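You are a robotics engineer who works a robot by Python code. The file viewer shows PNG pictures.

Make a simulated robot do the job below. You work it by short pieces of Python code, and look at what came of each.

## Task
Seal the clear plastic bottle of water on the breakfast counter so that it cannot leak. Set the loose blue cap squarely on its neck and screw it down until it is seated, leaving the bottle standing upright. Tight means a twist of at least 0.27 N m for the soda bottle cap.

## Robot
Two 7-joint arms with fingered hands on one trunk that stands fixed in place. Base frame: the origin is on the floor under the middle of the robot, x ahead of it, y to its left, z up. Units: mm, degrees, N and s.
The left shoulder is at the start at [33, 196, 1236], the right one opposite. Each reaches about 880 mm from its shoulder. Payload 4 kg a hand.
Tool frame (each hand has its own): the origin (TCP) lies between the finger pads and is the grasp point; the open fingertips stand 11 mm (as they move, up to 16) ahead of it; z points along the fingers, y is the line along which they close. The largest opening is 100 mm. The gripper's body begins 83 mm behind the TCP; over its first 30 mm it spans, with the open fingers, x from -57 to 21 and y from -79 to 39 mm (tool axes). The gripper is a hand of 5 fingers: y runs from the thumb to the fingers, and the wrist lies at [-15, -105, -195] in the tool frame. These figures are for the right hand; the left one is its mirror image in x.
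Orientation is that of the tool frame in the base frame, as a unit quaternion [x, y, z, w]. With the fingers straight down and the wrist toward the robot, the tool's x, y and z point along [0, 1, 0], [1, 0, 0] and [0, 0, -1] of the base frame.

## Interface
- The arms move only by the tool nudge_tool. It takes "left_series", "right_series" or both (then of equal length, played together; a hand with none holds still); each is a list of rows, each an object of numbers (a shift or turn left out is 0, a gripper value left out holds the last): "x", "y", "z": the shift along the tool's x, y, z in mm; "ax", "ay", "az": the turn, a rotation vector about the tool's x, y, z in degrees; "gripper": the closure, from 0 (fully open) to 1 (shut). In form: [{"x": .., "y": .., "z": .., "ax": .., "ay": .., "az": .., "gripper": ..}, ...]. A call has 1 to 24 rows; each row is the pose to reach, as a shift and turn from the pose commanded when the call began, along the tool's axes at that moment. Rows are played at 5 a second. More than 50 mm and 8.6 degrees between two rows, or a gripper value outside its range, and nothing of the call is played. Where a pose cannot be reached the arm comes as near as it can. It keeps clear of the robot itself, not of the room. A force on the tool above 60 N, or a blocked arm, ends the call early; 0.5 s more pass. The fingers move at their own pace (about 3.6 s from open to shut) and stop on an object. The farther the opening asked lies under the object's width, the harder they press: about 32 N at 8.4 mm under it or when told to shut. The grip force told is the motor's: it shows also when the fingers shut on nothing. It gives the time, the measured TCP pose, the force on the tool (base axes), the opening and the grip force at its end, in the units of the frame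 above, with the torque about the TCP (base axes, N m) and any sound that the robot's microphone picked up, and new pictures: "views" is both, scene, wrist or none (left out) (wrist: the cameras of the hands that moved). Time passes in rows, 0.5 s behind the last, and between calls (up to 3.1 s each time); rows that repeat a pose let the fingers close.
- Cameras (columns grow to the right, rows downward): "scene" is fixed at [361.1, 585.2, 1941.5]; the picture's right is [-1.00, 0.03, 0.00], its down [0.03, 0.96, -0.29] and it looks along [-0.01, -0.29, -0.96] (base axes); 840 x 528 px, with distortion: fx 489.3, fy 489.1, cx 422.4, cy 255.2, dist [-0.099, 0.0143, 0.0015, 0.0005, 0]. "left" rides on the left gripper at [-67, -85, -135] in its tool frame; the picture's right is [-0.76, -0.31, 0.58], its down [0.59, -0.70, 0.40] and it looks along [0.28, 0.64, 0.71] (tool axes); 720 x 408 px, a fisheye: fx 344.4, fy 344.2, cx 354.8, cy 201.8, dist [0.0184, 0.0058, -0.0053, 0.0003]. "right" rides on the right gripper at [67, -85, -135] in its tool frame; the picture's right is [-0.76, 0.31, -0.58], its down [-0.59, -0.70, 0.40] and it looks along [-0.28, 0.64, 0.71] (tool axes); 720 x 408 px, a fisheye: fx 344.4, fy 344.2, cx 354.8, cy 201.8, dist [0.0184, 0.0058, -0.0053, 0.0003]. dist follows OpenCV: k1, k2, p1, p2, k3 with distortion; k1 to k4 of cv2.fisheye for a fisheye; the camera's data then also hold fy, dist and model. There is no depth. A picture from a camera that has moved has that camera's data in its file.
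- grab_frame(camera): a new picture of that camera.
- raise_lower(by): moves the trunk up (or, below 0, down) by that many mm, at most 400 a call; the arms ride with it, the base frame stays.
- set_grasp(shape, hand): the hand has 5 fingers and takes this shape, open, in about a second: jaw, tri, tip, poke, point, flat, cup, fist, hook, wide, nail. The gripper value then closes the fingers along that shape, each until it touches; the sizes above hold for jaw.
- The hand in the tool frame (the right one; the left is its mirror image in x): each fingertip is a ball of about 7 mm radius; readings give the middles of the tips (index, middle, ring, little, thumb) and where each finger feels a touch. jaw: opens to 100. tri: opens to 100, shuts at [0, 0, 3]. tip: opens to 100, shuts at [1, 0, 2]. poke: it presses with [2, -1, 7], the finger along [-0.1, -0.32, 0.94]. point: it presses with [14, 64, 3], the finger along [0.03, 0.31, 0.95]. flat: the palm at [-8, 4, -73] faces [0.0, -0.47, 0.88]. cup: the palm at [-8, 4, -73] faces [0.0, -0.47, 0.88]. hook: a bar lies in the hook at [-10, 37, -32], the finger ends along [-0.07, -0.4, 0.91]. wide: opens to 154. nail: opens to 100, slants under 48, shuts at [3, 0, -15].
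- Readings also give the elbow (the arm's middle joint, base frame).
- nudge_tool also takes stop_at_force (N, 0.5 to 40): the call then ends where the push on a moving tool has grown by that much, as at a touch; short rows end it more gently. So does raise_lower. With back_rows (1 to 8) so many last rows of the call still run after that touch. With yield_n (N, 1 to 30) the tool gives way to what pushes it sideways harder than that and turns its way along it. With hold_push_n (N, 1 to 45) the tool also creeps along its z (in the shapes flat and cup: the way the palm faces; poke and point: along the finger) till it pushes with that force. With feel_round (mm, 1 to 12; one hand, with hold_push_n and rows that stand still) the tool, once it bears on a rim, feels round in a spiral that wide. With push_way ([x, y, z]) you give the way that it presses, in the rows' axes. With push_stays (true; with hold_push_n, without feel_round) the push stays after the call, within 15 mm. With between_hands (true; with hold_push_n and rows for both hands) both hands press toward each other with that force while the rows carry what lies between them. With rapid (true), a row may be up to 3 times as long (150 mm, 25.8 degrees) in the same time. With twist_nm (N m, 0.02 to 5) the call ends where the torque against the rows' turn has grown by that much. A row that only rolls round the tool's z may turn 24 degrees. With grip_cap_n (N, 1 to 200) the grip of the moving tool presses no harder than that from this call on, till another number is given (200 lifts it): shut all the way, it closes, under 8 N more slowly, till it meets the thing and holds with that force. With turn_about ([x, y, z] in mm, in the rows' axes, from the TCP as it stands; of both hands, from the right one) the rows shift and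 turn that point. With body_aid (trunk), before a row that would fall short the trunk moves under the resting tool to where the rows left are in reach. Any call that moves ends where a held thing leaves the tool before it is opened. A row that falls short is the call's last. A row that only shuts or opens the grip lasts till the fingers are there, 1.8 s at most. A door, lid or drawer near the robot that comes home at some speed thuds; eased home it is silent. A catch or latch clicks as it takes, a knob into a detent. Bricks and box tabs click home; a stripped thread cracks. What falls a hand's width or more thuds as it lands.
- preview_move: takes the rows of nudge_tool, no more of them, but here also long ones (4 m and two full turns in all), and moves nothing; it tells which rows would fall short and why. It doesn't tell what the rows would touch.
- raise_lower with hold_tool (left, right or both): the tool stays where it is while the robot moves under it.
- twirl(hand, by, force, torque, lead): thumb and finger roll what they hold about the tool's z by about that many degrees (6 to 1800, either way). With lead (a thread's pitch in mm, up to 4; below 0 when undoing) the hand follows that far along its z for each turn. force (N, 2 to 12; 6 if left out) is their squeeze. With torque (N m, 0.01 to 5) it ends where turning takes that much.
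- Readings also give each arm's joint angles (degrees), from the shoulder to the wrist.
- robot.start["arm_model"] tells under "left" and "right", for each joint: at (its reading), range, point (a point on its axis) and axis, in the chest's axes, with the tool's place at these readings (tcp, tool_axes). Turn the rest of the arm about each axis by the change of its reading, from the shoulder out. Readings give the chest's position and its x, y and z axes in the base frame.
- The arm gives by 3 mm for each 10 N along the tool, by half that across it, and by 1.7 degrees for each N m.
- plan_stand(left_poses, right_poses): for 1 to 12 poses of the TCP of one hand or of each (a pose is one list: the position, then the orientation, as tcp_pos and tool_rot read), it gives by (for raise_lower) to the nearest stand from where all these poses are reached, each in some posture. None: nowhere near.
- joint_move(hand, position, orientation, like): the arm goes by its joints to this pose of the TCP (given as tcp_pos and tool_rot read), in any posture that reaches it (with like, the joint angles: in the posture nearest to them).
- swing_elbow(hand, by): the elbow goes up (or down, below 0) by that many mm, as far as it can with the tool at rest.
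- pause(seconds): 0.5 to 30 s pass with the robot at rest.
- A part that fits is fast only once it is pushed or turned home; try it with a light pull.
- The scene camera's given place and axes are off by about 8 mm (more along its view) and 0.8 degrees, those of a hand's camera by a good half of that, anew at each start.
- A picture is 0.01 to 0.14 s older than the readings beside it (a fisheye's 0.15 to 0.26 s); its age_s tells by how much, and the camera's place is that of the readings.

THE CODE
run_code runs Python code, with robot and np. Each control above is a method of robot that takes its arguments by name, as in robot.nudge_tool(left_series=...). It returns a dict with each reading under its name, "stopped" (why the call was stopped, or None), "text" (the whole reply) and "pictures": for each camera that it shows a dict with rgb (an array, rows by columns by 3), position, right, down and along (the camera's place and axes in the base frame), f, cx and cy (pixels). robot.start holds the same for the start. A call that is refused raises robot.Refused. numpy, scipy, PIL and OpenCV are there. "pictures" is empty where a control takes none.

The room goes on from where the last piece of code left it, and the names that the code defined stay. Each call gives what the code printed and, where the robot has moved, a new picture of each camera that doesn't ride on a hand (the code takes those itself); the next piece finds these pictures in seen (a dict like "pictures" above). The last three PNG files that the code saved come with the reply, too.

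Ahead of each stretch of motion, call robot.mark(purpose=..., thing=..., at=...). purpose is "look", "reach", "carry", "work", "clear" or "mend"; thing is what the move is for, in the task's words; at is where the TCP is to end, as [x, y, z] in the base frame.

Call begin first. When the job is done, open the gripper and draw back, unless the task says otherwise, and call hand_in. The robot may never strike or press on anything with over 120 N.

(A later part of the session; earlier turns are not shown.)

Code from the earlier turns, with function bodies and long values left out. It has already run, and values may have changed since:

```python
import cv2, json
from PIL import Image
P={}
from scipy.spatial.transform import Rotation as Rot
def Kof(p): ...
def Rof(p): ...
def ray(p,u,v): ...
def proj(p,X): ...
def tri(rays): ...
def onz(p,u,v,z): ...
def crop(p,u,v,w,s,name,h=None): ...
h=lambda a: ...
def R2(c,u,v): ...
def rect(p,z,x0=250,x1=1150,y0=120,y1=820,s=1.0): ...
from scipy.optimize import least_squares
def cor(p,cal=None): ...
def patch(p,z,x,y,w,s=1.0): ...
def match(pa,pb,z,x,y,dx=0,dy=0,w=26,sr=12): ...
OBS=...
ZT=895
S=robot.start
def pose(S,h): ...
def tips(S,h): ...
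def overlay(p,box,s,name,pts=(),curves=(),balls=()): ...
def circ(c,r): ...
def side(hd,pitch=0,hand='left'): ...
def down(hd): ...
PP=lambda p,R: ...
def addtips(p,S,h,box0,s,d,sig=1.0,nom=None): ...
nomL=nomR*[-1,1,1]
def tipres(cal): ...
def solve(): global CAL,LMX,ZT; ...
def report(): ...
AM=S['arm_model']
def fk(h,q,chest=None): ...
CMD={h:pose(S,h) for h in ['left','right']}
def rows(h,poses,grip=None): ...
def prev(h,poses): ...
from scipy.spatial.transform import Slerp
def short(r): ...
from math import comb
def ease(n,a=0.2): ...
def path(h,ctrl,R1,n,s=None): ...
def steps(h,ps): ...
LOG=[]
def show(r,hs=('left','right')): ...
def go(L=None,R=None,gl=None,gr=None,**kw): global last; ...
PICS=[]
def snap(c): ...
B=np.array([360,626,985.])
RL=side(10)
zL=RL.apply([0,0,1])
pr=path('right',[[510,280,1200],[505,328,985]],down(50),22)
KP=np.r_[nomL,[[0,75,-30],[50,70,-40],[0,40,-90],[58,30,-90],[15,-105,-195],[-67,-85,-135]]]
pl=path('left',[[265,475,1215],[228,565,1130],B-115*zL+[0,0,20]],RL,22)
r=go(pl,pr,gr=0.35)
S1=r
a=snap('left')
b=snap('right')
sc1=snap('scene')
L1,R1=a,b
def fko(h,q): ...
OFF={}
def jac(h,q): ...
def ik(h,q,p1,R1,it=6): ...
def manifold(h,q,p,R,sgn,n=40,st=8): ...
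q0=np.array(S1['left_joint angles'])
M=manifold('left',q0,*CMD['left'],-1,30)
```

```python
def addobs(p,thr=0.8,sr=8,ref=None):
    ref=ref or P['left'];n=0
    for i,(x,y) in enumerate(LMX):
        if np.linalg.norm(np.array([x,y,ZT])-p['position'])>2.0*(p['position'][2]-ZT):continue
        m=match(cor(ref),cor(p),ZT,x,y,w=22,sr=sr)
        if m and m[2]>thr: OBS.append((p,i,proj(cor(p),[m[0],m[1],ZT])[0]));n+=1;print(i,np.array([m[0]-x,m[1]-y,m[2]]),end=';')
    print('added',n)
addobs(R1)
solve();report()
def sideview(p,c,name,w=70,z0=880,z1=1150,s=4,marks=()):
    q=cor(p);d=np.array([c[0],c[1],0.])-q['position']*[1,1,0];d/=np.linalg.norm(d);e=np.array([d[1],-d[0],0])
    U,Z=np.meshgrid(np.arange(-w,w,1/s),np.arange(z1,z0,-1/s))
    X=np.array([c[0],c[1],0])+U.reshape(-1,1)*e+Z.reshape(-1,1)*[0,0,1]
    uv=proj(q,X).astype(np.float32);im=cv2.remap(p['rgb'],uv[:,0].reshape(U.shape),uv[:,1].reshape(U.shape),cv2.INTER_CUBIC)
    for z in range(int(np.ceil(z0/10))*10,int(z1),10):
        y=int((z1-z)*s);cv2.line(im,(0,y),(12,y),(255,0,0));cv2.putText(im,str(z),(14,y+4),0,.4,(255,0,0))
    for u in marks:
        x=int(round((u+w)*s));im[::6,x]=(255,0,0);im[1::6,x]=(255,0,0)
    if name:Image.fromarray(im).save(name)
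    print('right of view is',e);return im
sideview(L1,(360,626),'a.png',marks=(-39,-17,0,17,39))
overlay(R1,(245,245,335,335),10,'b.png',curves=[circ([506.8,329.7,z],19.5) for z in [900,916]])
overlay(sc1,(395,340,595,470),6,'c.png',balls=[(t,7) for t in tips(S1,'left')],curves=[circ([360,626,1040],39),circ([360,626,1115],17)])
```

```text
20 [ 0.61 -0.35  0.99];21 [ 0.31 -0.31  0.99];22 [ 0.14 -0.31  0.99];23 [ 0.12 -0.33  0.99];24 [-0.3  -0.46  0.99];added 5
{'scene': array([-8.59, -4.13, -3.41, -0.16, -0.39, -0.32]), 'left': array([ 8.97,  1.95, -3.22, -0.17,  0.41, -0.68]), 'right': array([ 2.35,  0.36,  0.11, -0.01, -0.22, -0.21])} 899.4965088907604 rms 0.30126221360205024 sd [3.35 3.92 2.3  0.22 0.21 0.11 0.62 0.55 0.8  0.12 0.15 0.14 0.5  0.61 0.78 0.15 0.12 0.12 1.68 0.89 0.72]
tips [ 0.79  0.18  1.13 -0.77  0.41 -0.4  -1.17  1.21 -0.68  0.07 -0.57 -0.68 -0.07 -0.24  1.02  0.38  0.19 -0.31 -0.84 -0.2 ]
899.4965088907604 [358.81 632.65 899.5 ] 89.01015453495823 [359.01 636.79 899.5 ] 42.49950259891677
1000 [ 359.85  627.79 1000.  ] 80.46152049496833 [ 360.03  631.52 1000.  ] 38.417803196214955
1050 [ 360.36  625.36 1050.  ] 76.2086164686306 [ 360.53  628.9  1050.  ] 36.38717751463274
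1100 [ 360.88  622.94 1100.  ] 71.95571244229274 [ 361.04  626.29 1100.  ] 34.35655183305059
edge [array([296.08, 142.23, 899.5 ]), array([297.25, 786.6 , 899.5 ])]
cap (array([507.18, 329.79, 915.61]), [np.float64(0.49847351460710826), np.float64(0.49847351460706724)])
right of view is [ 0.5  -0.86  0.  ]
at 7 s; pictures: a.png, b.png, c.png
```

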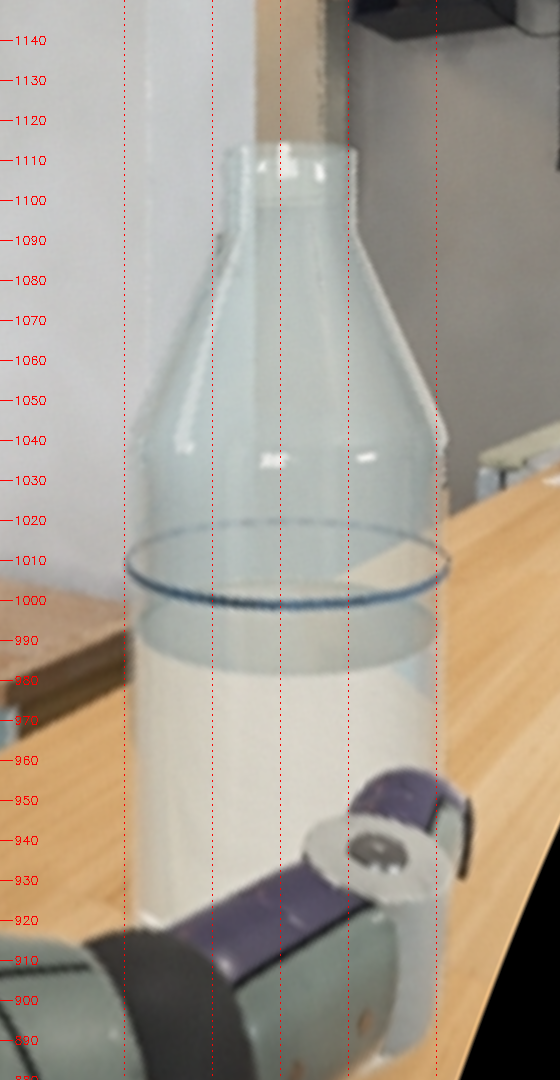

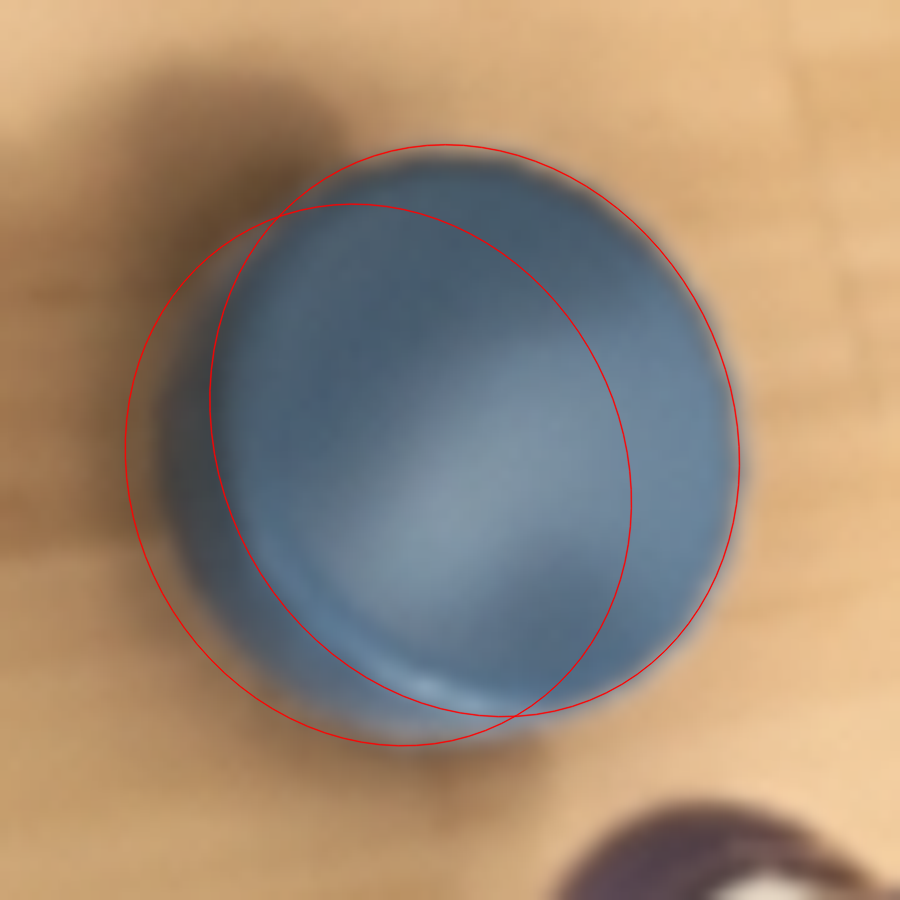

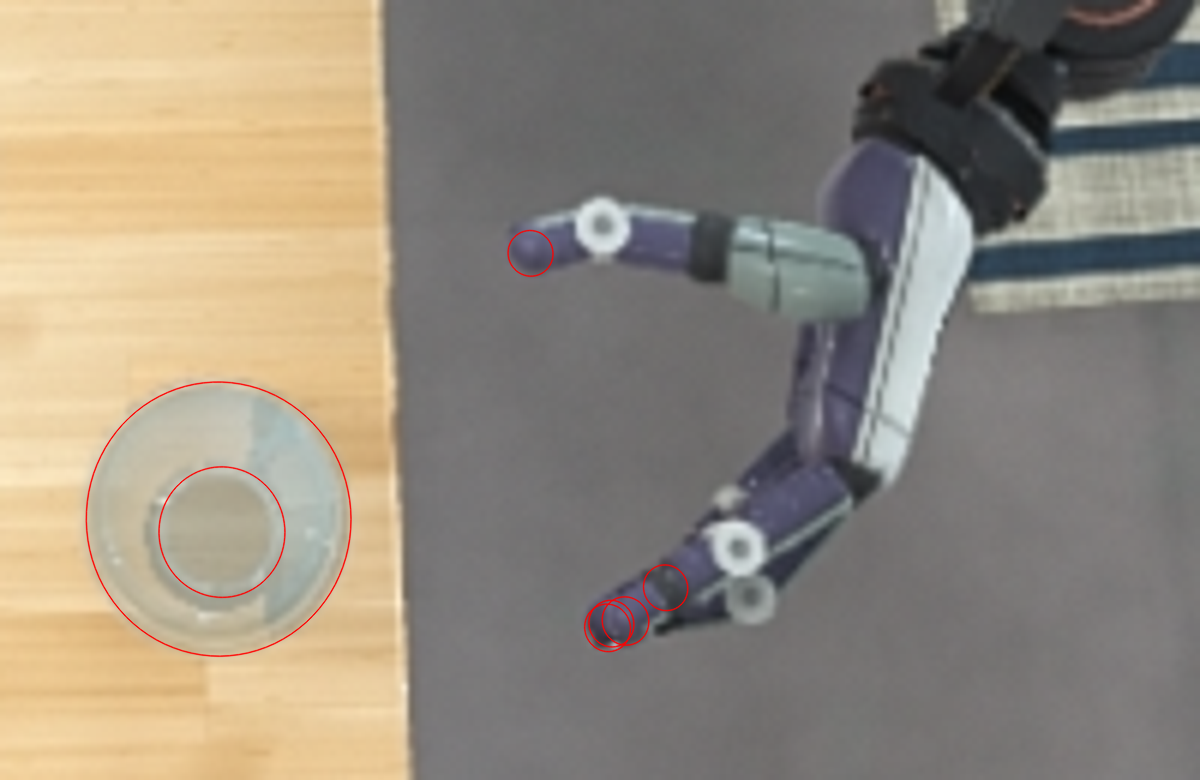

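```python
def fko(h,q):
    X,R=fk(h,q);return X[-1]+[7.5,1,-4.3],R,X
B=np.array([361.3,624.5,990.]);W=np.array([375,215,990.])
pre=B-100*zL+[0,0,5]
for k in[5,7,9,11]:
  for h2 in[-35,-55]:
    q=ik('left',M[k],pre,RL);print(k,h2,'pre',q.round(),fk('left',q)[0][3].round())
    for t in np.linspace(0,1,5):q=ik('left',q,pre+(B+12*zL-pre)*t,RL)
    print('   grasp',q.round(),fk('left',q)[0][3].round())
    for t in np.linspace(0,1,13)[1:]:
        R=side(10+(h2-10)*t);q=ik('left',q,B+(W-B)*t+R.apply([0,0,12])+[0,0,25*(t<1)],R)
        if round(t*12)%4==0:print('   ',q.round(),fk('left',q)[0][3].round(),fk('left',q)[0][5].round())
```

```text
5 -35 pre [ 15. -11.  91. 122.  60. -52.  26.] [105. 162. 901.]
   grasp [ 26.  -8.  82. 112.  48. -44.  23.] [172. 176. 922.]
    [ 19. -22.  78. 130.  54. -56.  24.] [133.  92. 924.] [ 167.  398. 1004.]
    [ 11. -38.  71. 139.  62. -64.  16.] [ 88.   7. 953.] [ 155.  314. 1004.]
    [  4. -54.  63. 139.  67. -71.  -1.] [  52.  -66. 1013.] [157. 233. 979.]
5 -55 pre [ 15. -11.  91. 122.  60. -52.  26.] [105. 162. 901.]
   grasp [ 26.  -8.  82. 112.  48. -44.  23.] [172. 176. 922.]
    [ 17. -18.  78. 128.  59. -62.  25.] [121. 118. 913.] [ 158.  421. 1004.]
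    [  9. -27.  70. 135.  68. -75.  21.] [ 79.  65. 921.] [ 152.  363. 1004.]
    [  3. -36.  59. 134.  71. -86.  12.] [ 50.  14. 945.] [176. 304. 979.]
7 -35 pre [  6. -10.  84. 122.  60. -43.  33.] [ 55. 165. 894.]
   grasp [ 18.  -7.  75. 112.  47. -38.  31.] [132. 184. 907.]
    [ 10. -20.  70. 130.  53. -49.  31.] [ 87. 105. 908.] [ 167.  398. 1004.]
    [  1. -34.  60. 139.  62. -54.  22.] [ 38.  26. 937.] [ 155.  314. 1004.]
    [ -9. -48.  48. 139.  69. -61.   3.] [  2. -45. 992.] [157. 233. 979.]
7 -55 pre [  6. -10.  84. 122.  60. -43.  33.] [ 55. 165. 894.]
   grasp [ 18.  -7.  75. 112.  47. -38.  31.] [132. 184. 907.]
    [  7. -15.  69. 128.  59. -53.  31.] [ 72. 133. 900.] [ 158.  421. 1004.]
    [ -2. -23.  61. 135.  71. -65.  25.] [ 25.  87. 910.] [ 152.  363. 1004.]
    [ -8. -30.  48. 134.  74. -75.  15.] [ -2.  45. 929.] [176. 304. 979.]
9 -35 pre [ -3.  -9.  77. 122.  59. -35.  40.] [  6. 173. 894.]
   grasp [ 11.  -5.  69. 112.  44. -32.  40.] [ 96. 196. 898.]
    [  2. -17.  62. 130.  51. -42.  39.] [ 44. 124. 900.] [ 167.  398. 1004.]
    [ -9. -28.  50. 139.  60. -45.  29.] [-13.  56. 925.] [ 155.  314. 1004.]
    [-21. -38.  33. 139.  69. -47.  10.] [-57.  -3. 969.] [157. 233. 979.]
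9 -55 pre [ -3.  -9.  77. 122.  59. -35.  40.] [  6. 173. 894.]
   grasp [ 11.  -5.  69. 112.  44. -32.  40.] [ 96. 196. 898.]
    [ -2. -11.  62. 128.  59. -45.  38.] [ 23. 155. 894.] [ 158.  421. 1004.]
    [-12. -17.  52. 135.  72. -53.  30.] [-30. 121. 906.] [ 152.  363. 1004.]
    [-17. -20.  37. 134.  78. -62.  19.] [-55.  93. 919.] [176. 304. 979.]
11 -35 pre [-11.  -6.  70. 122.  55. -28.  49.] [-37. 186. 899.]
   grasp [  6.  -3.  65. 112.  40. -28.  49.] [ 67. 208. 894.]
    [ -5. -13.  56. 130.  47. -35.  47.] [  6. 145. 897.] [ 167.  398. 1004.]
    [-18. -21.  42. 139.  56. -35.  38.] [-58.  93. 920.] [ 155.  314. 1004.]
    [-30. -24.  22. 139.  66. -32.  20.] [-112.   66.  952.] [157. 233. 979.]
11 -55 pre [-11.  -6.  70. 122.  55. -28.  49.] [-37. 186. 899.]
   grasp [  6.  -3.  65. 112.  40. -28.  49.] [ 67. 208. 894.]
    [-10.  -7.  55. 128.  57. -36.  46.] [-21. 181. 896.] [ 158.  421. 1004.]
    [-21.  -8.  43. 135.  73. -41.  35.] [-82. 168. 913.] [ 152.  363. 1004.]
    [-25.  -8.  28. 134.  81. -47.  22.] [-102.  160.  921.] [176. 304. 979.]
at 7 s; pictures: none, as the robot has not moved
```

```python
RNG=np.array(AM['left']['range'])
def ikel(h,q,p1,R1,el):
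    def f(q):
        p,R,X=fko(h,q);return np.r_[p-p1,(R*R1.inv()).as_rotvec()*400,(X[3]-el)*0.01]
    return least_squares(f,q).x
KP2=np.r_[nomL,[[0,75,-30],[50,70,-40],[0,40,-90]]]
for hg in[10,-5]:
  RG=side(hg);zg=RG.apply([0,0,1]);pre=B-100*zg+[0,0,5]
  for el in[(-80,210,910),(-130,250,940),(-180,310,990),(-200,370,1050)]:
    for seed in([-30,10,50,120,60,-20,50],[-30,10,50,120,100,30,10]):
        q=ikel('left',np.array(seed,float),pre,RG,np.array(el));qp=q.copy()
        if (q<RNG[:,0]).any() or (q>RNG[:,1]).any():continue
        cl=[];dv=[]
        for t in np.linspace(0,1,11):
            p,R,_=fko('left',q0+(q-q0)*t);X=p+R.apply(KP2);cl.append(np.hypot(X[:,0]-B[0],X[:,1]-B[1]).min()-46);dv.append(p-(CMD['left'][0]*(1-t)+pre*t))
        print(hg,'pre',q.round(),fk('left',q)[0][3].round(),'clear',round(min(cl)),'dev',dv[5].round())
        for t in np.linspace(0,1,7):q=ik('left',q,pre+(B+12*zg-pre)*t,RG)
        print('     grasp',q.round(),fk('left',q)[0][3].round())
        for t in np.linspace(0,1,13)[1:]:
            R=side(hg+(-60-hg)*t);q=ik('left',q,B+(W-B)*t+R.apply([0,0,12])+[0,0,25*(t<1)],R)
            if round(t*12)%6==0:print('          ',q.round(),fk('left',q)[0][3].round())
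```

```text
10 pre [-19.  -3.  64. 122.  47. -21.  64.] [-82. 205. 912.] clear 54 dev [-16.  44.  28.]
     grasp [  0.   1.  60. 112.  33. -24.  62.] [ 35. 225. 893.]
           [-29.   7.  40. 131.  64. -22.  54.] [-124.  256.  936.]
           [-35.  23.  14. 132.  97. -18.  21.] [-133.  338.  970.]
10 pre [-19.  -3.  64. 122.  47. -21.  64.] [-82. 205. 912.] clear 54 dev [-16.  44.  28.]
     grasp [  0.   1.  60. 112.  33. -24.  62.] [ 35. 225. 893.]
           [-29.   7.  40. 131.  64. -22.  54.] [-124.  256.  936.]
           [-35.  23.  14. 132.  97. -18.  21.] [-133.  338.  970.]
10 pre [-30.   3.  56. 122.  13. -13. 105.] [-137.  242.  940.] clear 51 dev [-40.  77.  25.]
     grasp [-11.   9.  50. 112.   5. -19. 101.] [-28. 270. 905.]
           [-39.  20.  34. 131.  22.  -9. 103.] [-159.  328.  982.]
           [-39.  41.   6. 132.  23.   3. 102.] [-113.  424. 1023.]
10 pre [-44.  14.  47. 122. 137.  19.  -8.] [-189.  301.  994.] clear 50 dev [-10.  11. 176.]
     grasp [-30.  27.  36. 112. 139.  29. -12.] [-103.  369.  972.]
           [-45.  28.  31. 131. 142.  10. -12.] [-166.  370. 1016.]
           [-38.  37.   8. 132. 139.  -4. -16.] [-119.  407. 1011.]
10 pre [-55.  26.  41. 122. 122.  32.  18.] [-209.  362. 1057.] clear 32 dev [ -4.  25. 199.]
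     grasp [-40.  41.  30. 112. 132.  41.  10.] [-116.  431. 1034.]
           [-50.  36.  28. 131. 120.  18.  15.] [-164.  409. 1051.]
           [-37.  32.  10. 132. 109.  -9.  12.] [-127.  382.  995.]
-5 pre [-16.   5.  74. 110.  85. -38.  31.] [-65. 257. 912.] clear 64 dev [-9. 23. 43.]
     grasp [ -4.   8.  62. 106.  66. -33.  39.] [  7. 268. 901.]
           [-16.  -2.  52. 127.  80. -45.  34.] [-60. 210. 905.]
           [-22.  -8.  31. 132.  83. -55.  21.] [-84. 162. 914.]
-5 pre [-16.   5.  74. 110.  85. -38.  31.] [-65. 257. 912.] clear 64 dev [-9. 23. 43.]
     grasp [ -4.   8.  62. 106.  66. -33.  39.] [  7. 268. 901.]
           [-16.  -2.  52. 127.  80. -45.  34.] [-60. 210. 905.]
           [-22.  -8.  31. 132.  83. -55.  21.] [-84. 162. 914.]
-5 pre [-26.   9.  66. 110.  92. -26.  31.] [-117.  278.  937.] clear 60 dev [-10.  28.  65.]
     grasp [-13.  13.  55. 106.  65. -23.  48.] [-40. 298. 916.]
           [-27.   8.  44. 127.  83. -30.  38.] [-115.  266.  933.]
           [-29.   6.  22. 132.  88. -38.  23.] [-120.  244.  932.]
-5 pre [-26.   9.  66. 110.  92. -26.  31.] [-117.  278.  937.] clear 60 dev [-10.  28.  65.]
     grasp [-13.  13.  55. 106.  65. -23.  48.] [-40. 298. 916.]
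           [-27.   8.  44. 127.  83. -30.  38.] [-115.  266.  933.]
           [-29.   6.  22. 132.  88. -38.  23.] [-120.  244.  932.]
-5 pre [-40.  17.  57. 110. 115. -10.  19.] [-173.  318.  989.] clear 56 dev [ -9.  25. 111.]
     grasp [-41.  37.  38. 106. 120.  16.  22.] [-130.  419. 1030.]
           [-46.  31.  33. 127. 114.   1.  20.] [-165.  386. 1027.]
           [-37.  32.  10. 132. 108.  -9.  13.] [-127.  380.  993.]
-5 pre [-40.  17.  57. 110. 115. -10.  19.] [-173.  318.  989.] clear 56 dev [ -9.  25. 111.]
     grasp [-41.  37.  38. 106. 120.  16.  22.] [-130.  419. 1030.]
           [-46.  31.  33. 127. 114.   1.  20.] [-165.  386. 1027.]
           [-37.  32.  10. 132. 108.  -9.  13.] [-127.  380.  993.]
-5 pre [-53.  26.  50. 110.  62.   9.  81.] [-204.  366. 1052.] clear 38 dev [-28.  82. 107.]
     grasp [-23.  20.  48. 106.  52. -12.  71.] [-84. 337. 944.]
           [-45.  30.  34. 127.  64.  -1.  69.] [-164.  381. 1023.]
           [-39.  45.   5. 132.  60.   6.  66.] [-105.  439. 1035.]
-5 pre [-53.  26.  50. 110.  62.   9.  81.] [-204.  366. 1052.] clear 38 dev [-28.  82. 107.]
     grasp [-23.  20.  48. 106.  52. -12.  71.] [-84. 337. 944.]
           [-45.  30.  34. 127.  64.  -1.  69.] [-164.  381. 1023.]
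           [-39.  45.   5. 132.  60.   6.  66.] [-105.  439. 1035.]
at 7 s; pictures: none, as the robot has not moved
```

```python
RG=side(-5);zg=RG.apply([0,0,1]);pre=B-105*zg+[0,0,3]
ql=ikel('left',np.array([-26,9,66,110,92,-26,31.]),pre,RG,np.array([-142,262,950]));print(ql,fk('left',ql)[0][3])
robot.mark(purpose='reach',thing='bottle',at=[float(v) for v in B+12*zg])
r=robot.joint_move(hand='left',position=[float(v) for v in pre],orientation=[float(v) for v in RG.as_quat()],like=[float(v) for v in ql])
show(r);S2=r;CMD['left']=(pre,RG);print(pre,RG.as_quat())
L2=snap('left');sc2=snap('scene')
sideview(L2,B,'a.png',marks=(-39,-17,0,17,39),s=3)
overlay(sc2,(395,360,595,490),5,'c.png',balls=[(t,7) for t in tips(r,'left')],curves=[circ([*B[:2],1040],39),circ([*B[:2],1113],17)])
```

```text
[-29.46  10.13  64.66 109.36  96.73 -23.35  28.78] [-132.01  283.35  946.81]
t 9.8 stopped None
  left_tcp_pos [256.5, 633.6, 993.0]
  left_tool_rot [0.032, 0.706, -0.031, 0.706]
  left_contact_force [1.3, 0.2, -0.7]
  left_wrist_torque [-0.02, 0.01, -0.04]
  left_grip_width 99.9
  left_gripper_force 0.0
  left_shape jaw
  left_fingertips [[-6.1, 54.5, 0.1], [10.3, 57.1, 3.9], [28.1, 58.0, 0.3], [43.0, 52.4, -21.0], [0.7, -58.0, 3.3]]
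  left_joint angles [-28.5, 9.8, 65.1, 108.8, 97.9, -24.2, 26.9]
  left_elbow [-129.0, 281.3, 942.6]
  right_tcp_pos [504.6, 325.8, 984.8]
  right_tool_rot [0.342, 0.94, 0.002, 0.0]
  right_contact_force [-1.3, 0.5, 0.4]
  right_wrist_torque [0.01, 0.03, 0.03]
  right_grip_width 65.3
  right_gripper_force 0.1
  right_shape tri
  right_fingertips [[9.1, 38.4, 3.9], [-9.2, 39.6, 3.9], [-23.6, -17.0, -40.4], [-32.9, -15.7, -49.5], [-0.9, -39.9, 3.1]]
  right_joint angles [89.1, -16.4, -95.6, 63.0, -113.0, 52.9, -142.0]
  right_elbow [351.2, -71.5, 1216.0]
  chest position [22.0, 0.2, 1236.7]
[256.7  633.65 993.  ] [ 0.03  0.71 -0.03  0.71]
right of view is [ 0.28 -0.96  0.  ]
at 10 s; pictures: scene, a.png, c.png
```

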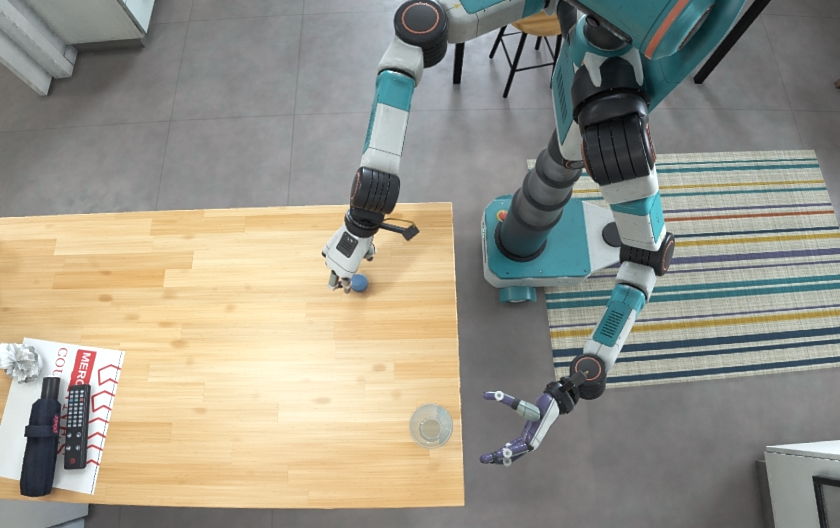

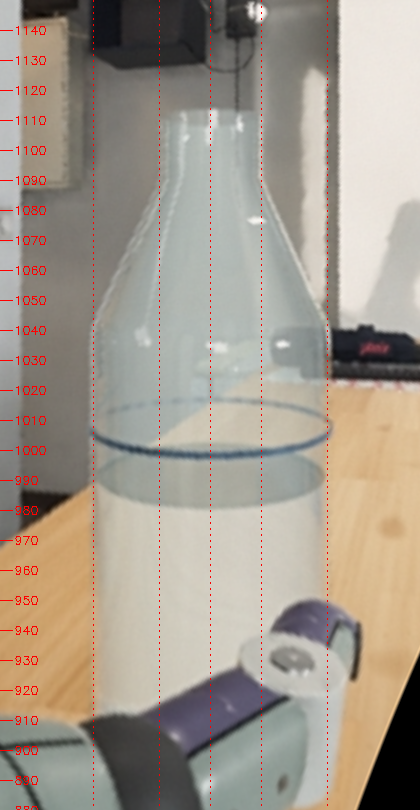

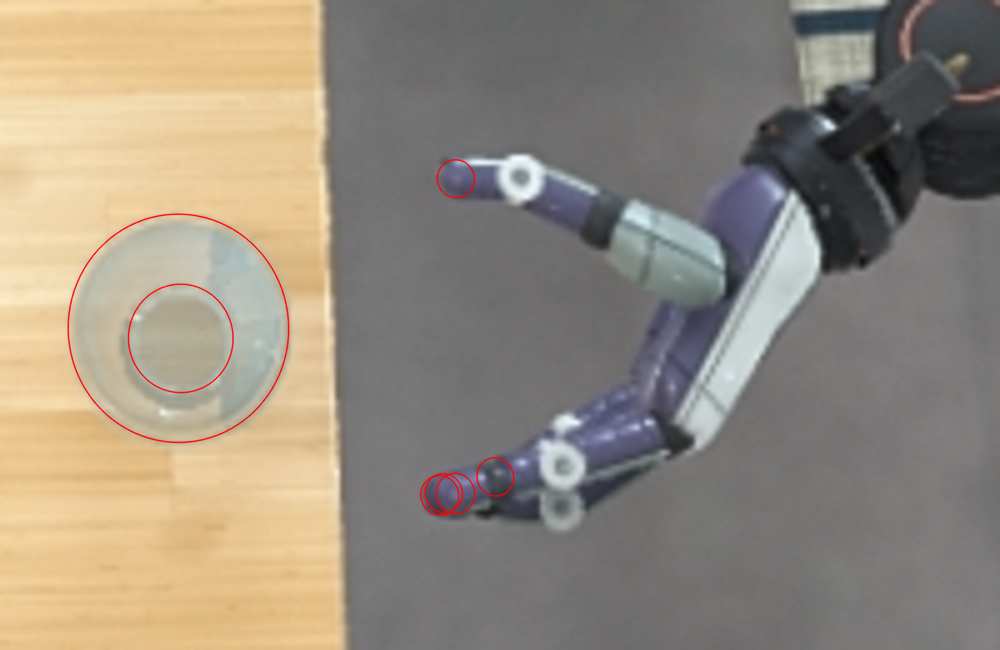

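```python
from scipy.ndimage import map_coordinates
R2p=snap('right')
def blue_edge(p,u,v,rmax=45,angs=None):
    f=p['rgb'].astype(float);m=(f[...,2]-f[...,0])
    out=[]
    for a in (np.radians(np.arange(0,360,6)) if angs is None else np.radians(angs)):
        rr=np.arange(3,rmax,.1);pr_=map_coordinates(m,[v+rr*np.sin(a),u+rr*np.cos(a)],order=1)
        g=pr_[:-20]-pr_[20:];i=g.argmax()+10
        lo,hi=max(i-35,0),min(i+35,len(rr)-1);mid=(pr_[lo]+pr_[hi])/2;j=lo+np.argmax(pr_[lo:hi]<mid)
        out.append((u+rr[j]*np.cos(a),v+rr[j]*np.sin(a)))
    return np.array(out)
def sil_res(p,E,pts):
    H=cv2.convexHull(proj(cor(p),pts).astype(np.float32))
    return np.array([cv2.pointPolygonTest(H,(float(a),float(b)),True) for a,b in E])
Es=[(R1,blue_edge(R1,290,290)),(R2p,blue_edge(R2p,290,290))]
for p,E in Es:
    s=least_squares(lambda v:sil_res(p,E,np.r_[circ([v[0],v[1],900],v[2]),circ([v[0],v[1],900+v[3]],v[2])]),[507,330,19,14],diff_step=1e-3,loss='soft_l1',f_scale=.5)
    print(s.x,np.std(s.fun))
CAP=s.x
overlay(R2p,(245,245,335,335),10,'b.png',curves=[circ([CAP[0],CAP[1],z],CAP[2]) for z in [900,900+CAP[3]]])
```

```text
[509.42 329.82  19.73  11.79] 0.285124031163684
[508.72 330.51  19.55  12.  ] 0.30245318184354136
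at 10 s; pictures: b.png
```

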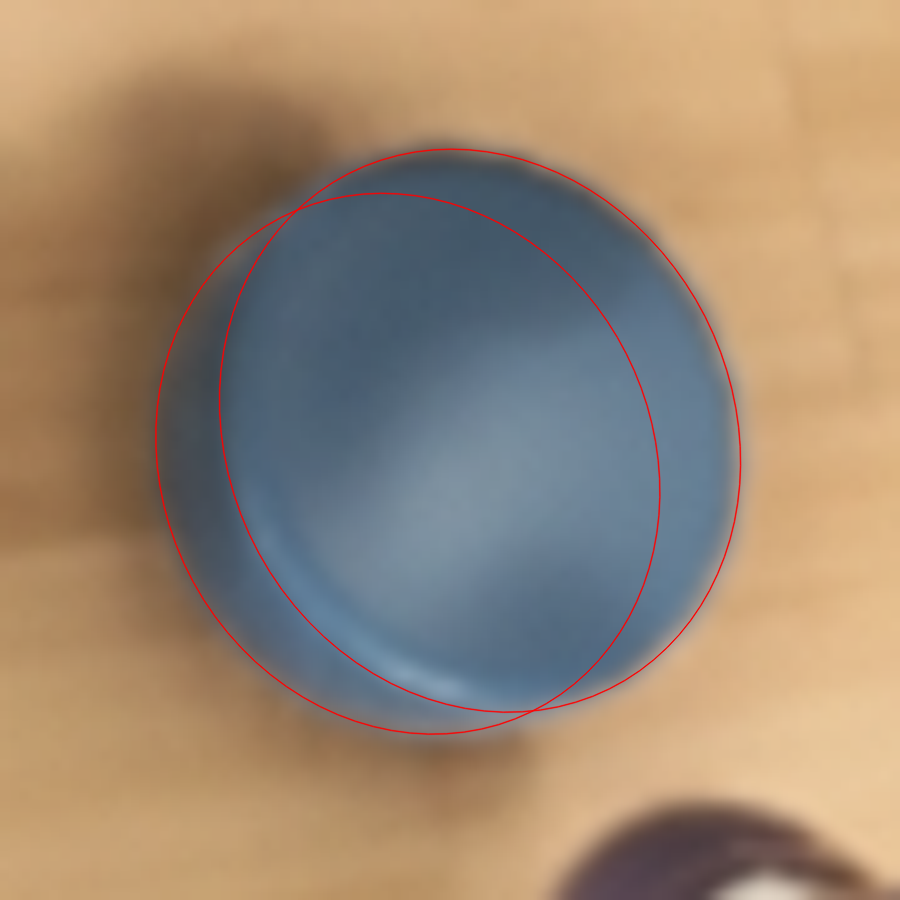

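```python
GL=B+9*zg
pl=path('left',[GL],RG,9)
pr=path('right',[[509,331,955],[509,331,926]],down(50),9)
print(short(prev('left',pl)),short(prev('right',pr)))
robot.mark(purpose='reach',thing='blue cap (right hand) and bottle (left hand)',at=[509,330,912])
r=go(pl,pr,gr=0.45);S3=r
L3=snap('left');R3=snap('right');sc3=snap('scene')
overlay(L3,(0,0,720,408),2,'a.png',curves=[circ([*B[:2],z],39) for z in [900,1008]]+[circ([*B[:2],1112],16)])
overlay(R3,(220,170,460,400),4,'b.png',curves=[circ([509,330.2,z],19.5) for z in [900,912]],balls=[(t,7) for t in tips(r,'right')])
overlay(sc3,(380,360,580,490),5,'c.png',balls=[(t,7) for t in tips(r,'left')])
```

```text
every row is in reach every row is in reach
t 12.1 stopped None
  left_tcp_pos [370.9, 624.4, 989.8]
  left_tool_rot [0.033, 0.706, -0.032, 0.706]
  left_contact_force [-0.8, 0.7, -0.1]
  left_wrist_torque [0.02, 0.02, 0.01]
  left_grip_width 99.9
  left_gripper_force 0.1
  left_shape jaw
  left_fingertips [[-6.1, 54.5, 0.1], [10.3, 57.1, 3.9], [28.1, 58.0, 0.3], [43.0, 52.4, -21.0], [0.7, -58.0, 3.3]]
  left_joint angles [-15.7, 14.6, 53.9, 105.9, 66.9, -19.7, 49.0]
  left_elbow [-54.1, 306.7, 920.7]
  right_tcp_pos [508.8, 328.7, 928.4]
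  right_tool_rot [0.341, 0.94, 0.002, 0.0]
  right_contact_force [0.7, -0.4, -0.6]
  right_wrist_torque [-0.03, 0.02, 0.01]
  right_grip_width 57.4
  right_gripper_force 0.0
  right_shape tri
  right_fingertips [[9.3, 34.6, 4.2], [-8.8, 34.1, 3.1], [-23.1, -16.7, -40.9], [-33.8, -15.7, -48.0], [-0.2, -36.2, 3.5]]
  right_joint angles [81.0, -18.2, -95.3, 57.2, -119.1, 50.2, -144.9]
  right_elbow [342.0, -59.7, 1171.3]
  left joints allow a turn about the tool's z of [0.0, -150.0]
  right joints allow a turn about the tool's z of [20.0, -10.0]
  chest position [22.0, 0.2, 1237.3]
at 12 s; pictures: scene, a.png, b.png, c.png
```

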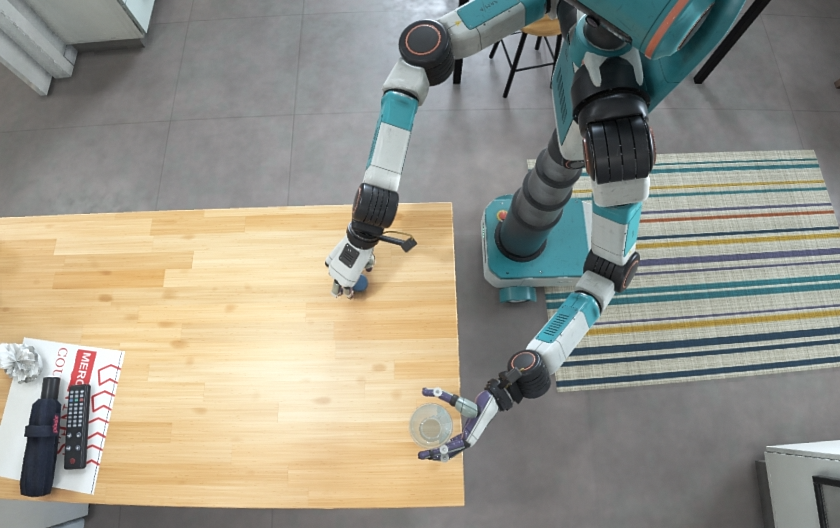

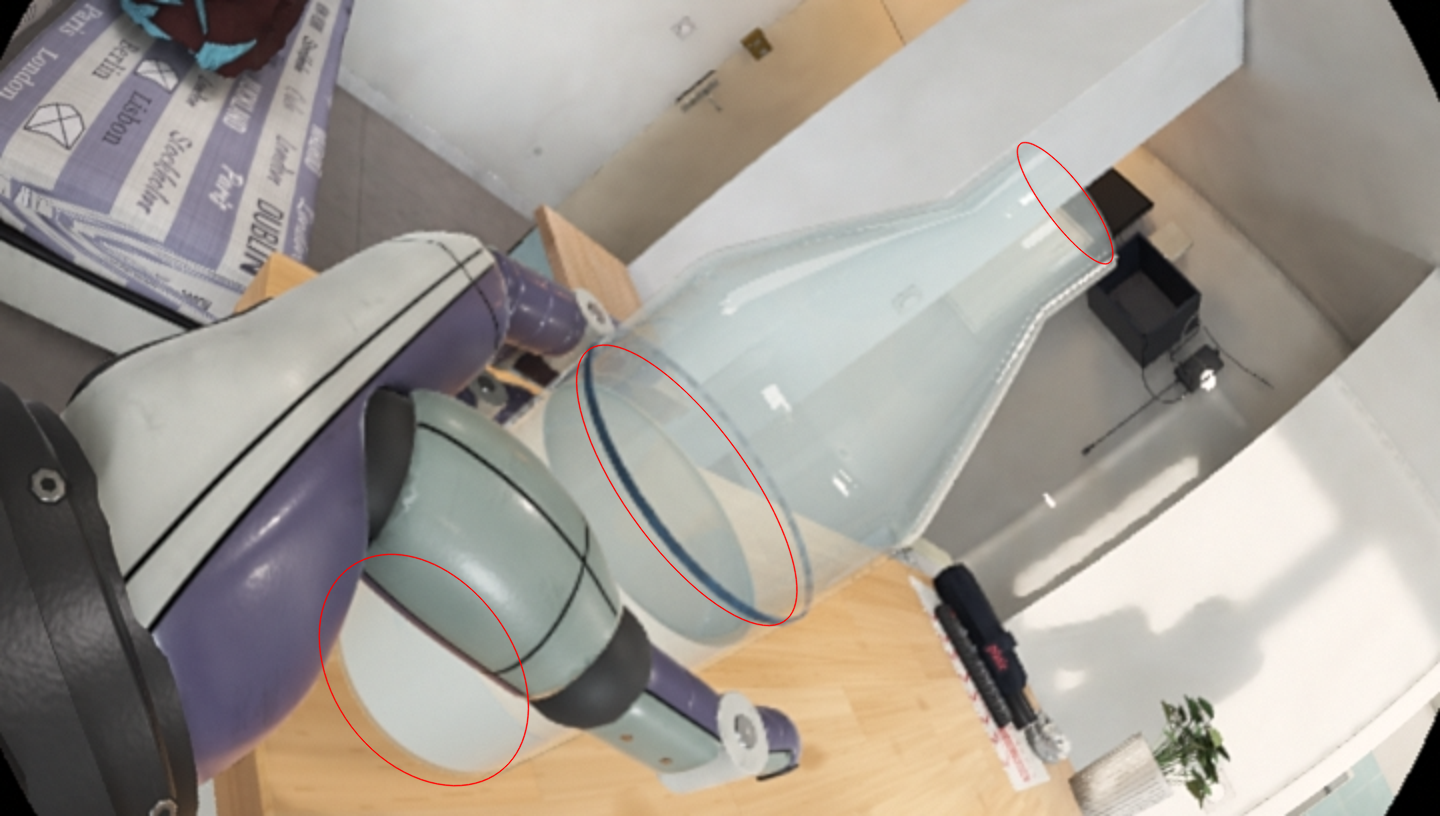

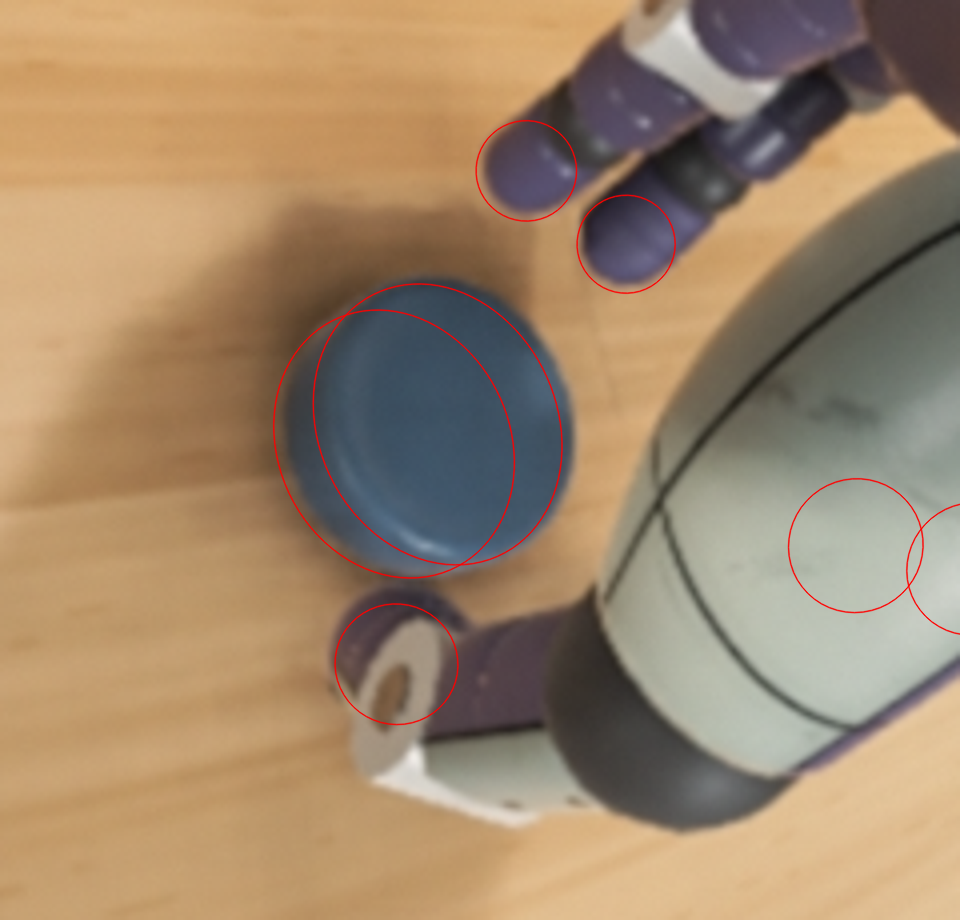

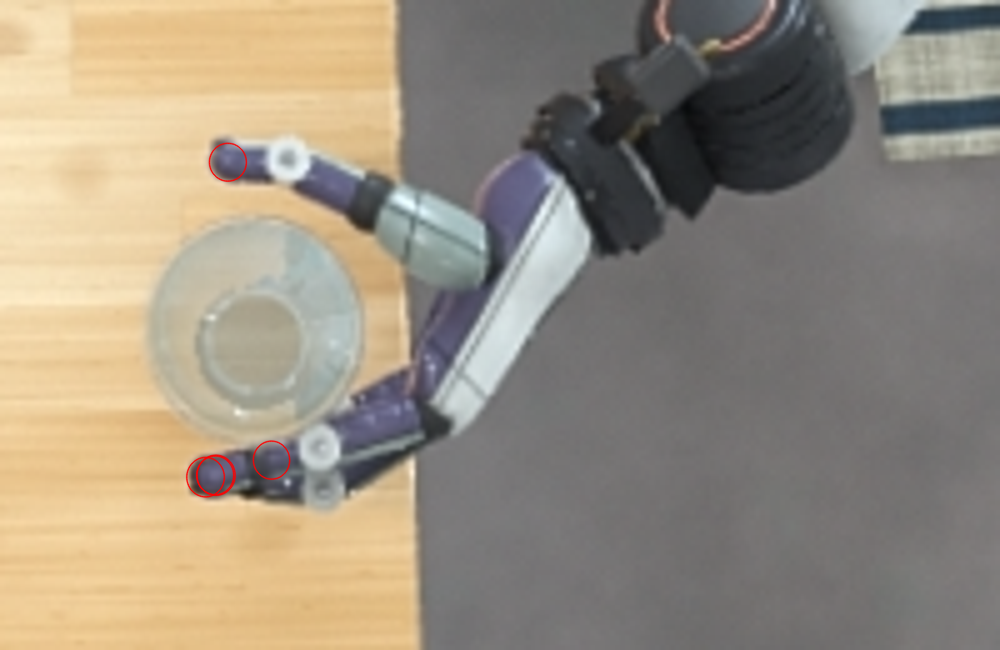

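```python
E3=blue_edge(R3,327,277,55);Es.append((R3,E3))
s=least_squares(lambda v:np.concatenate([sil_res(p,E,np.r_[circ([v[0],v[1],v[4]],v[2]),circ([v[0],v[1],v[4]+v[3]],v[2])]) for p,E in Es]),[509,330,19,13,900],diff_step=1e-3,loss='soft_l1',f_scale=.5)
print(s.x,np.std(s.fun))
for zb in[900,902]:
    s=least_squares(lambda v:sil_res(R3,E3,np.r_[circ([v[0],v[1],zb],v[2]),circ([v[0],v[1],zb+v[3]],v[2])]),[509,330,19,13],diff_step=1e-3,loss='soft_l1',f_scale=.5);print(zb,s.x)
pr=path('right',[[509,331.5,909]],down(50),6,s=np.linspace(0,1,7)[1:])
r=go(R=pr,stop_at_force=3);S4=r
R4=snap('right')
overlay(R4,(220,170,460,400),4,'b.png',curves=[circ([509,330.2,z],19.5) for z in [900,912]],balls=[(t,7) for t in tips(r,'right')])
```

```text
[502.54 328.55  18.32  11.34 913.1 ] 0.5889461743953496
900 [510.91 330.57  19.75  12.51]
902 [509.63 330.26  19.51  12.35]
t 13.6 stopped None
  left_tcp_pos [370.6, 624.1, 989.9]
  left_tool_rot [0.032, 0.706, -0.031, 0.706]
  left_contact_force [0.1, 0.1, -0.4]
  left_wrist_torque [0.0, 0.02, -0.03]
  left_grip_width 99.9
  left_gripper_force 0.1
  left_shape jaw
  left_fingertips [[-6.1, 54.5, 0.1], [10.3, 57.1, 3.9], [28.1, 58.0, 0.3], [43.0, 52.4, -21.0], [0.7, -58.0, 3.3]]
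  left_joint angles [-15.8, 14.5, 53.9, 106.0, 66.9, -19.7, 49.0]
  left_elbow [-54.1, 306.7, 920.7]
  right_tcp_pos [509.1, 331.9, 912.7]
  right_tool_rot [0.341, 0.94, 0.002, 0.0]
  right_contact_force [-0.3, -1.0, 2.5]
  right_wrist_torque [-0.04, 0.02, 0.02]
  right_grip_width 57.4
  right_gripper_force 0.1
  right_shape tri
  right_fingertips [[9.3, 34.6, 4.2], [-8.8, 34.1, 3.1], [-23.1, -16.7, -40.9], [-33.8, -15.7, -48.0], [-0.2, -36.2, 3.5]]
  right_touch [None, None, None, None, [3.5, -38.0, 12.0]]
  right_joint angles [79.4, -19.2, -96.4, 55.2, -119.7, 48.7, -145.3]
  right_elbow [338.8, -56.1, 1161.0]
  right joints allow a turn about the tool's z of [20.0, -10.0]
  chest position [21.9, -0.1, 1237.3]
at 14 s; pictures: scene, b.png
```

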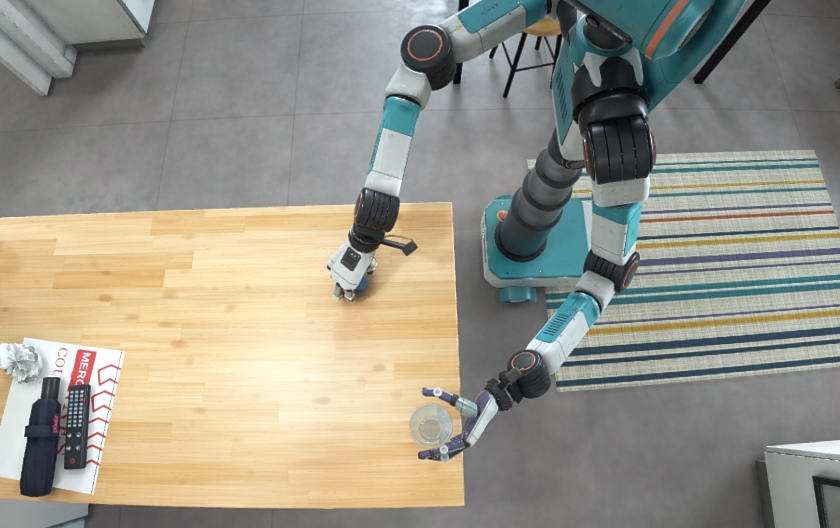

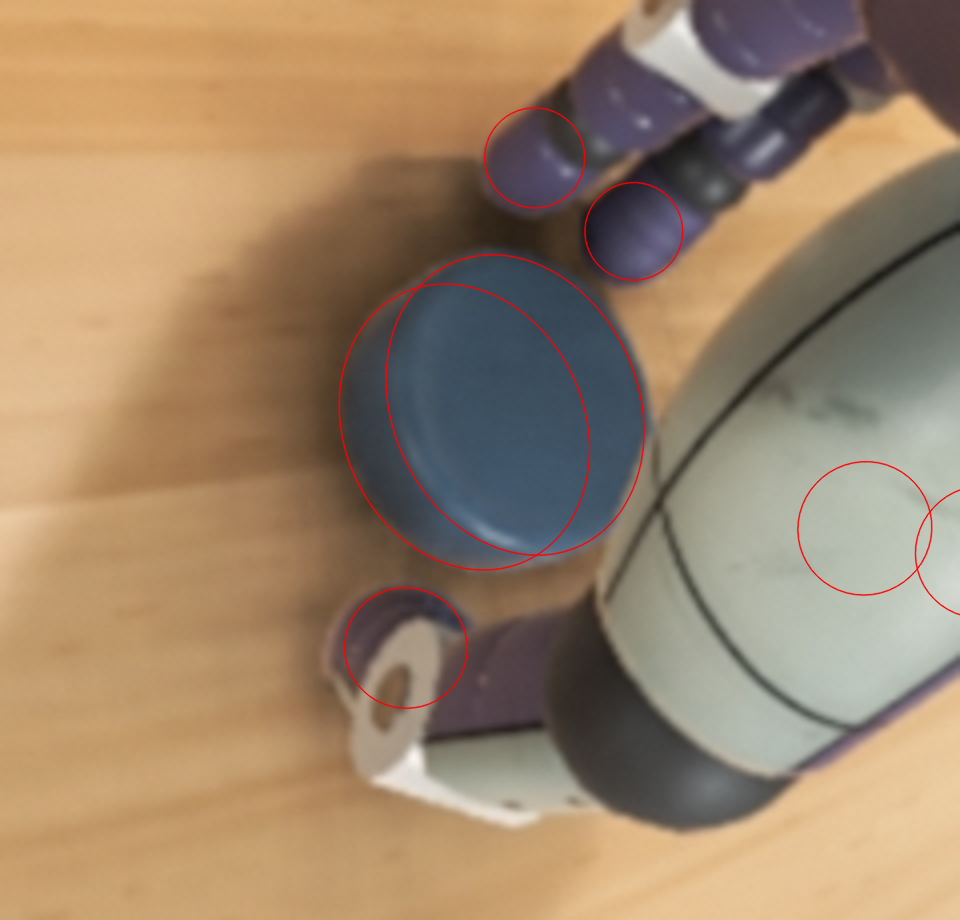

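```python
yg=RG.apply([0,1,0])
pl=[(GL+yg*d,RG) for d in[2,3.5,3.5,3.5,3.5]]
pr=[(np.array([509.2,331.0,911.2]),down(50))]*5
r=go(pl,pr,gl=[0.1,0.3,1,1,1],gr=[0.5,0.7,1,1,1],grip_cap_n=16);S5=r
L5=snap('left');R5=snap('right');sc5=snap('scene')
overlay(L5,(0,0,720,408),2,'a.png',curves=[circ([*B[:2],z],39) for z in [900,1008]]+[circ([*B[:2],1112],16)])
overlay(R5,(220,170,460,400),4,'b.png',curves=[circ([509,330.2,z],19.5) for z in [900.7,913]],balls=[(t,7) for t in tips(r,'right')])
overlay(sc5,(380,360,580,490),5,'c.png',balls=[(t,7) for t in tips(r,'left')])
```

```text
t 15.4 stopped None
  left_tcp_pos [370.3, 627.4, 990.8]
  left_tool_rot [0.032, 0.706, -0.031, 0.706]
  left_contact_force [-0.2, 0.7, -0.3]
  left_mean force [-0.24, 0.47, 0.1]
  left_wrist_torque [0.02, -0.05, 0.01]
  left_grip_width 69.5
  left_gripper_force 15.6
  left_shape jaw
  left_fingertips [[-6.3, 42.5, 2.7], [11.5, 38.8, 3.7], [28.1, 40.8, 0.2], [42.3, 44.3, -16.0], [0.5, -44.2, 3.3]]
  left_touch [[-7.2, 35.1, -15.5], [10.7, 36.1, -4.5], [28.1, 35.7, -5.6], None, [0.1, -39.5, 1.6]]
  left_joint angles [-16.1, 15.3, 53.8, 105.2, 68.2, -19.2, 48.3]
  left_elbow [-55.1, 309.5, 922.6]
  right_tcp_pos [510.0, 331.1, 913.1]
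  right_tool_rot [0.342, 0.94, 0.002, -0.001]
  right_contact_force [-0.5, -0.1, -0.2]
  right_mean force [-0.04, 0.07, -0.12]
  right_wrist_torque [0.04, -0.01, -0.02]
  right_grip_width 29.0
  right_gripper_force 16.1
  right_shape tri
  right_fingertips [[8.9, 20.7, 4.6], [-9.4, 21.2, 4.0], [-23.1, -19.8, -51.3], [-31.1, -17.8, -60.6], [0.6, -26.4, 3.5]]
  right_touch [[7.2, 15.7, 3.8], [-7.8, 17.8, 4.2], None, None, [-0.6, -20.6, 3.4]]
  right_joint angles [79.5, -19.0, -96.3, 55.4, -119.7, 48.8, -145.2]
  right_elbow [339.3, -55.8, 1163.0]
  left joints allow a turn about the tool's z of [0.0, -150.0]
  right joints allow a turn about the tool's z of [20.0, -10.0]
  chest position [22.0, 0.3, 1237.3]
at 15 s; pictures: scene, a.png, b.png, c.png
```

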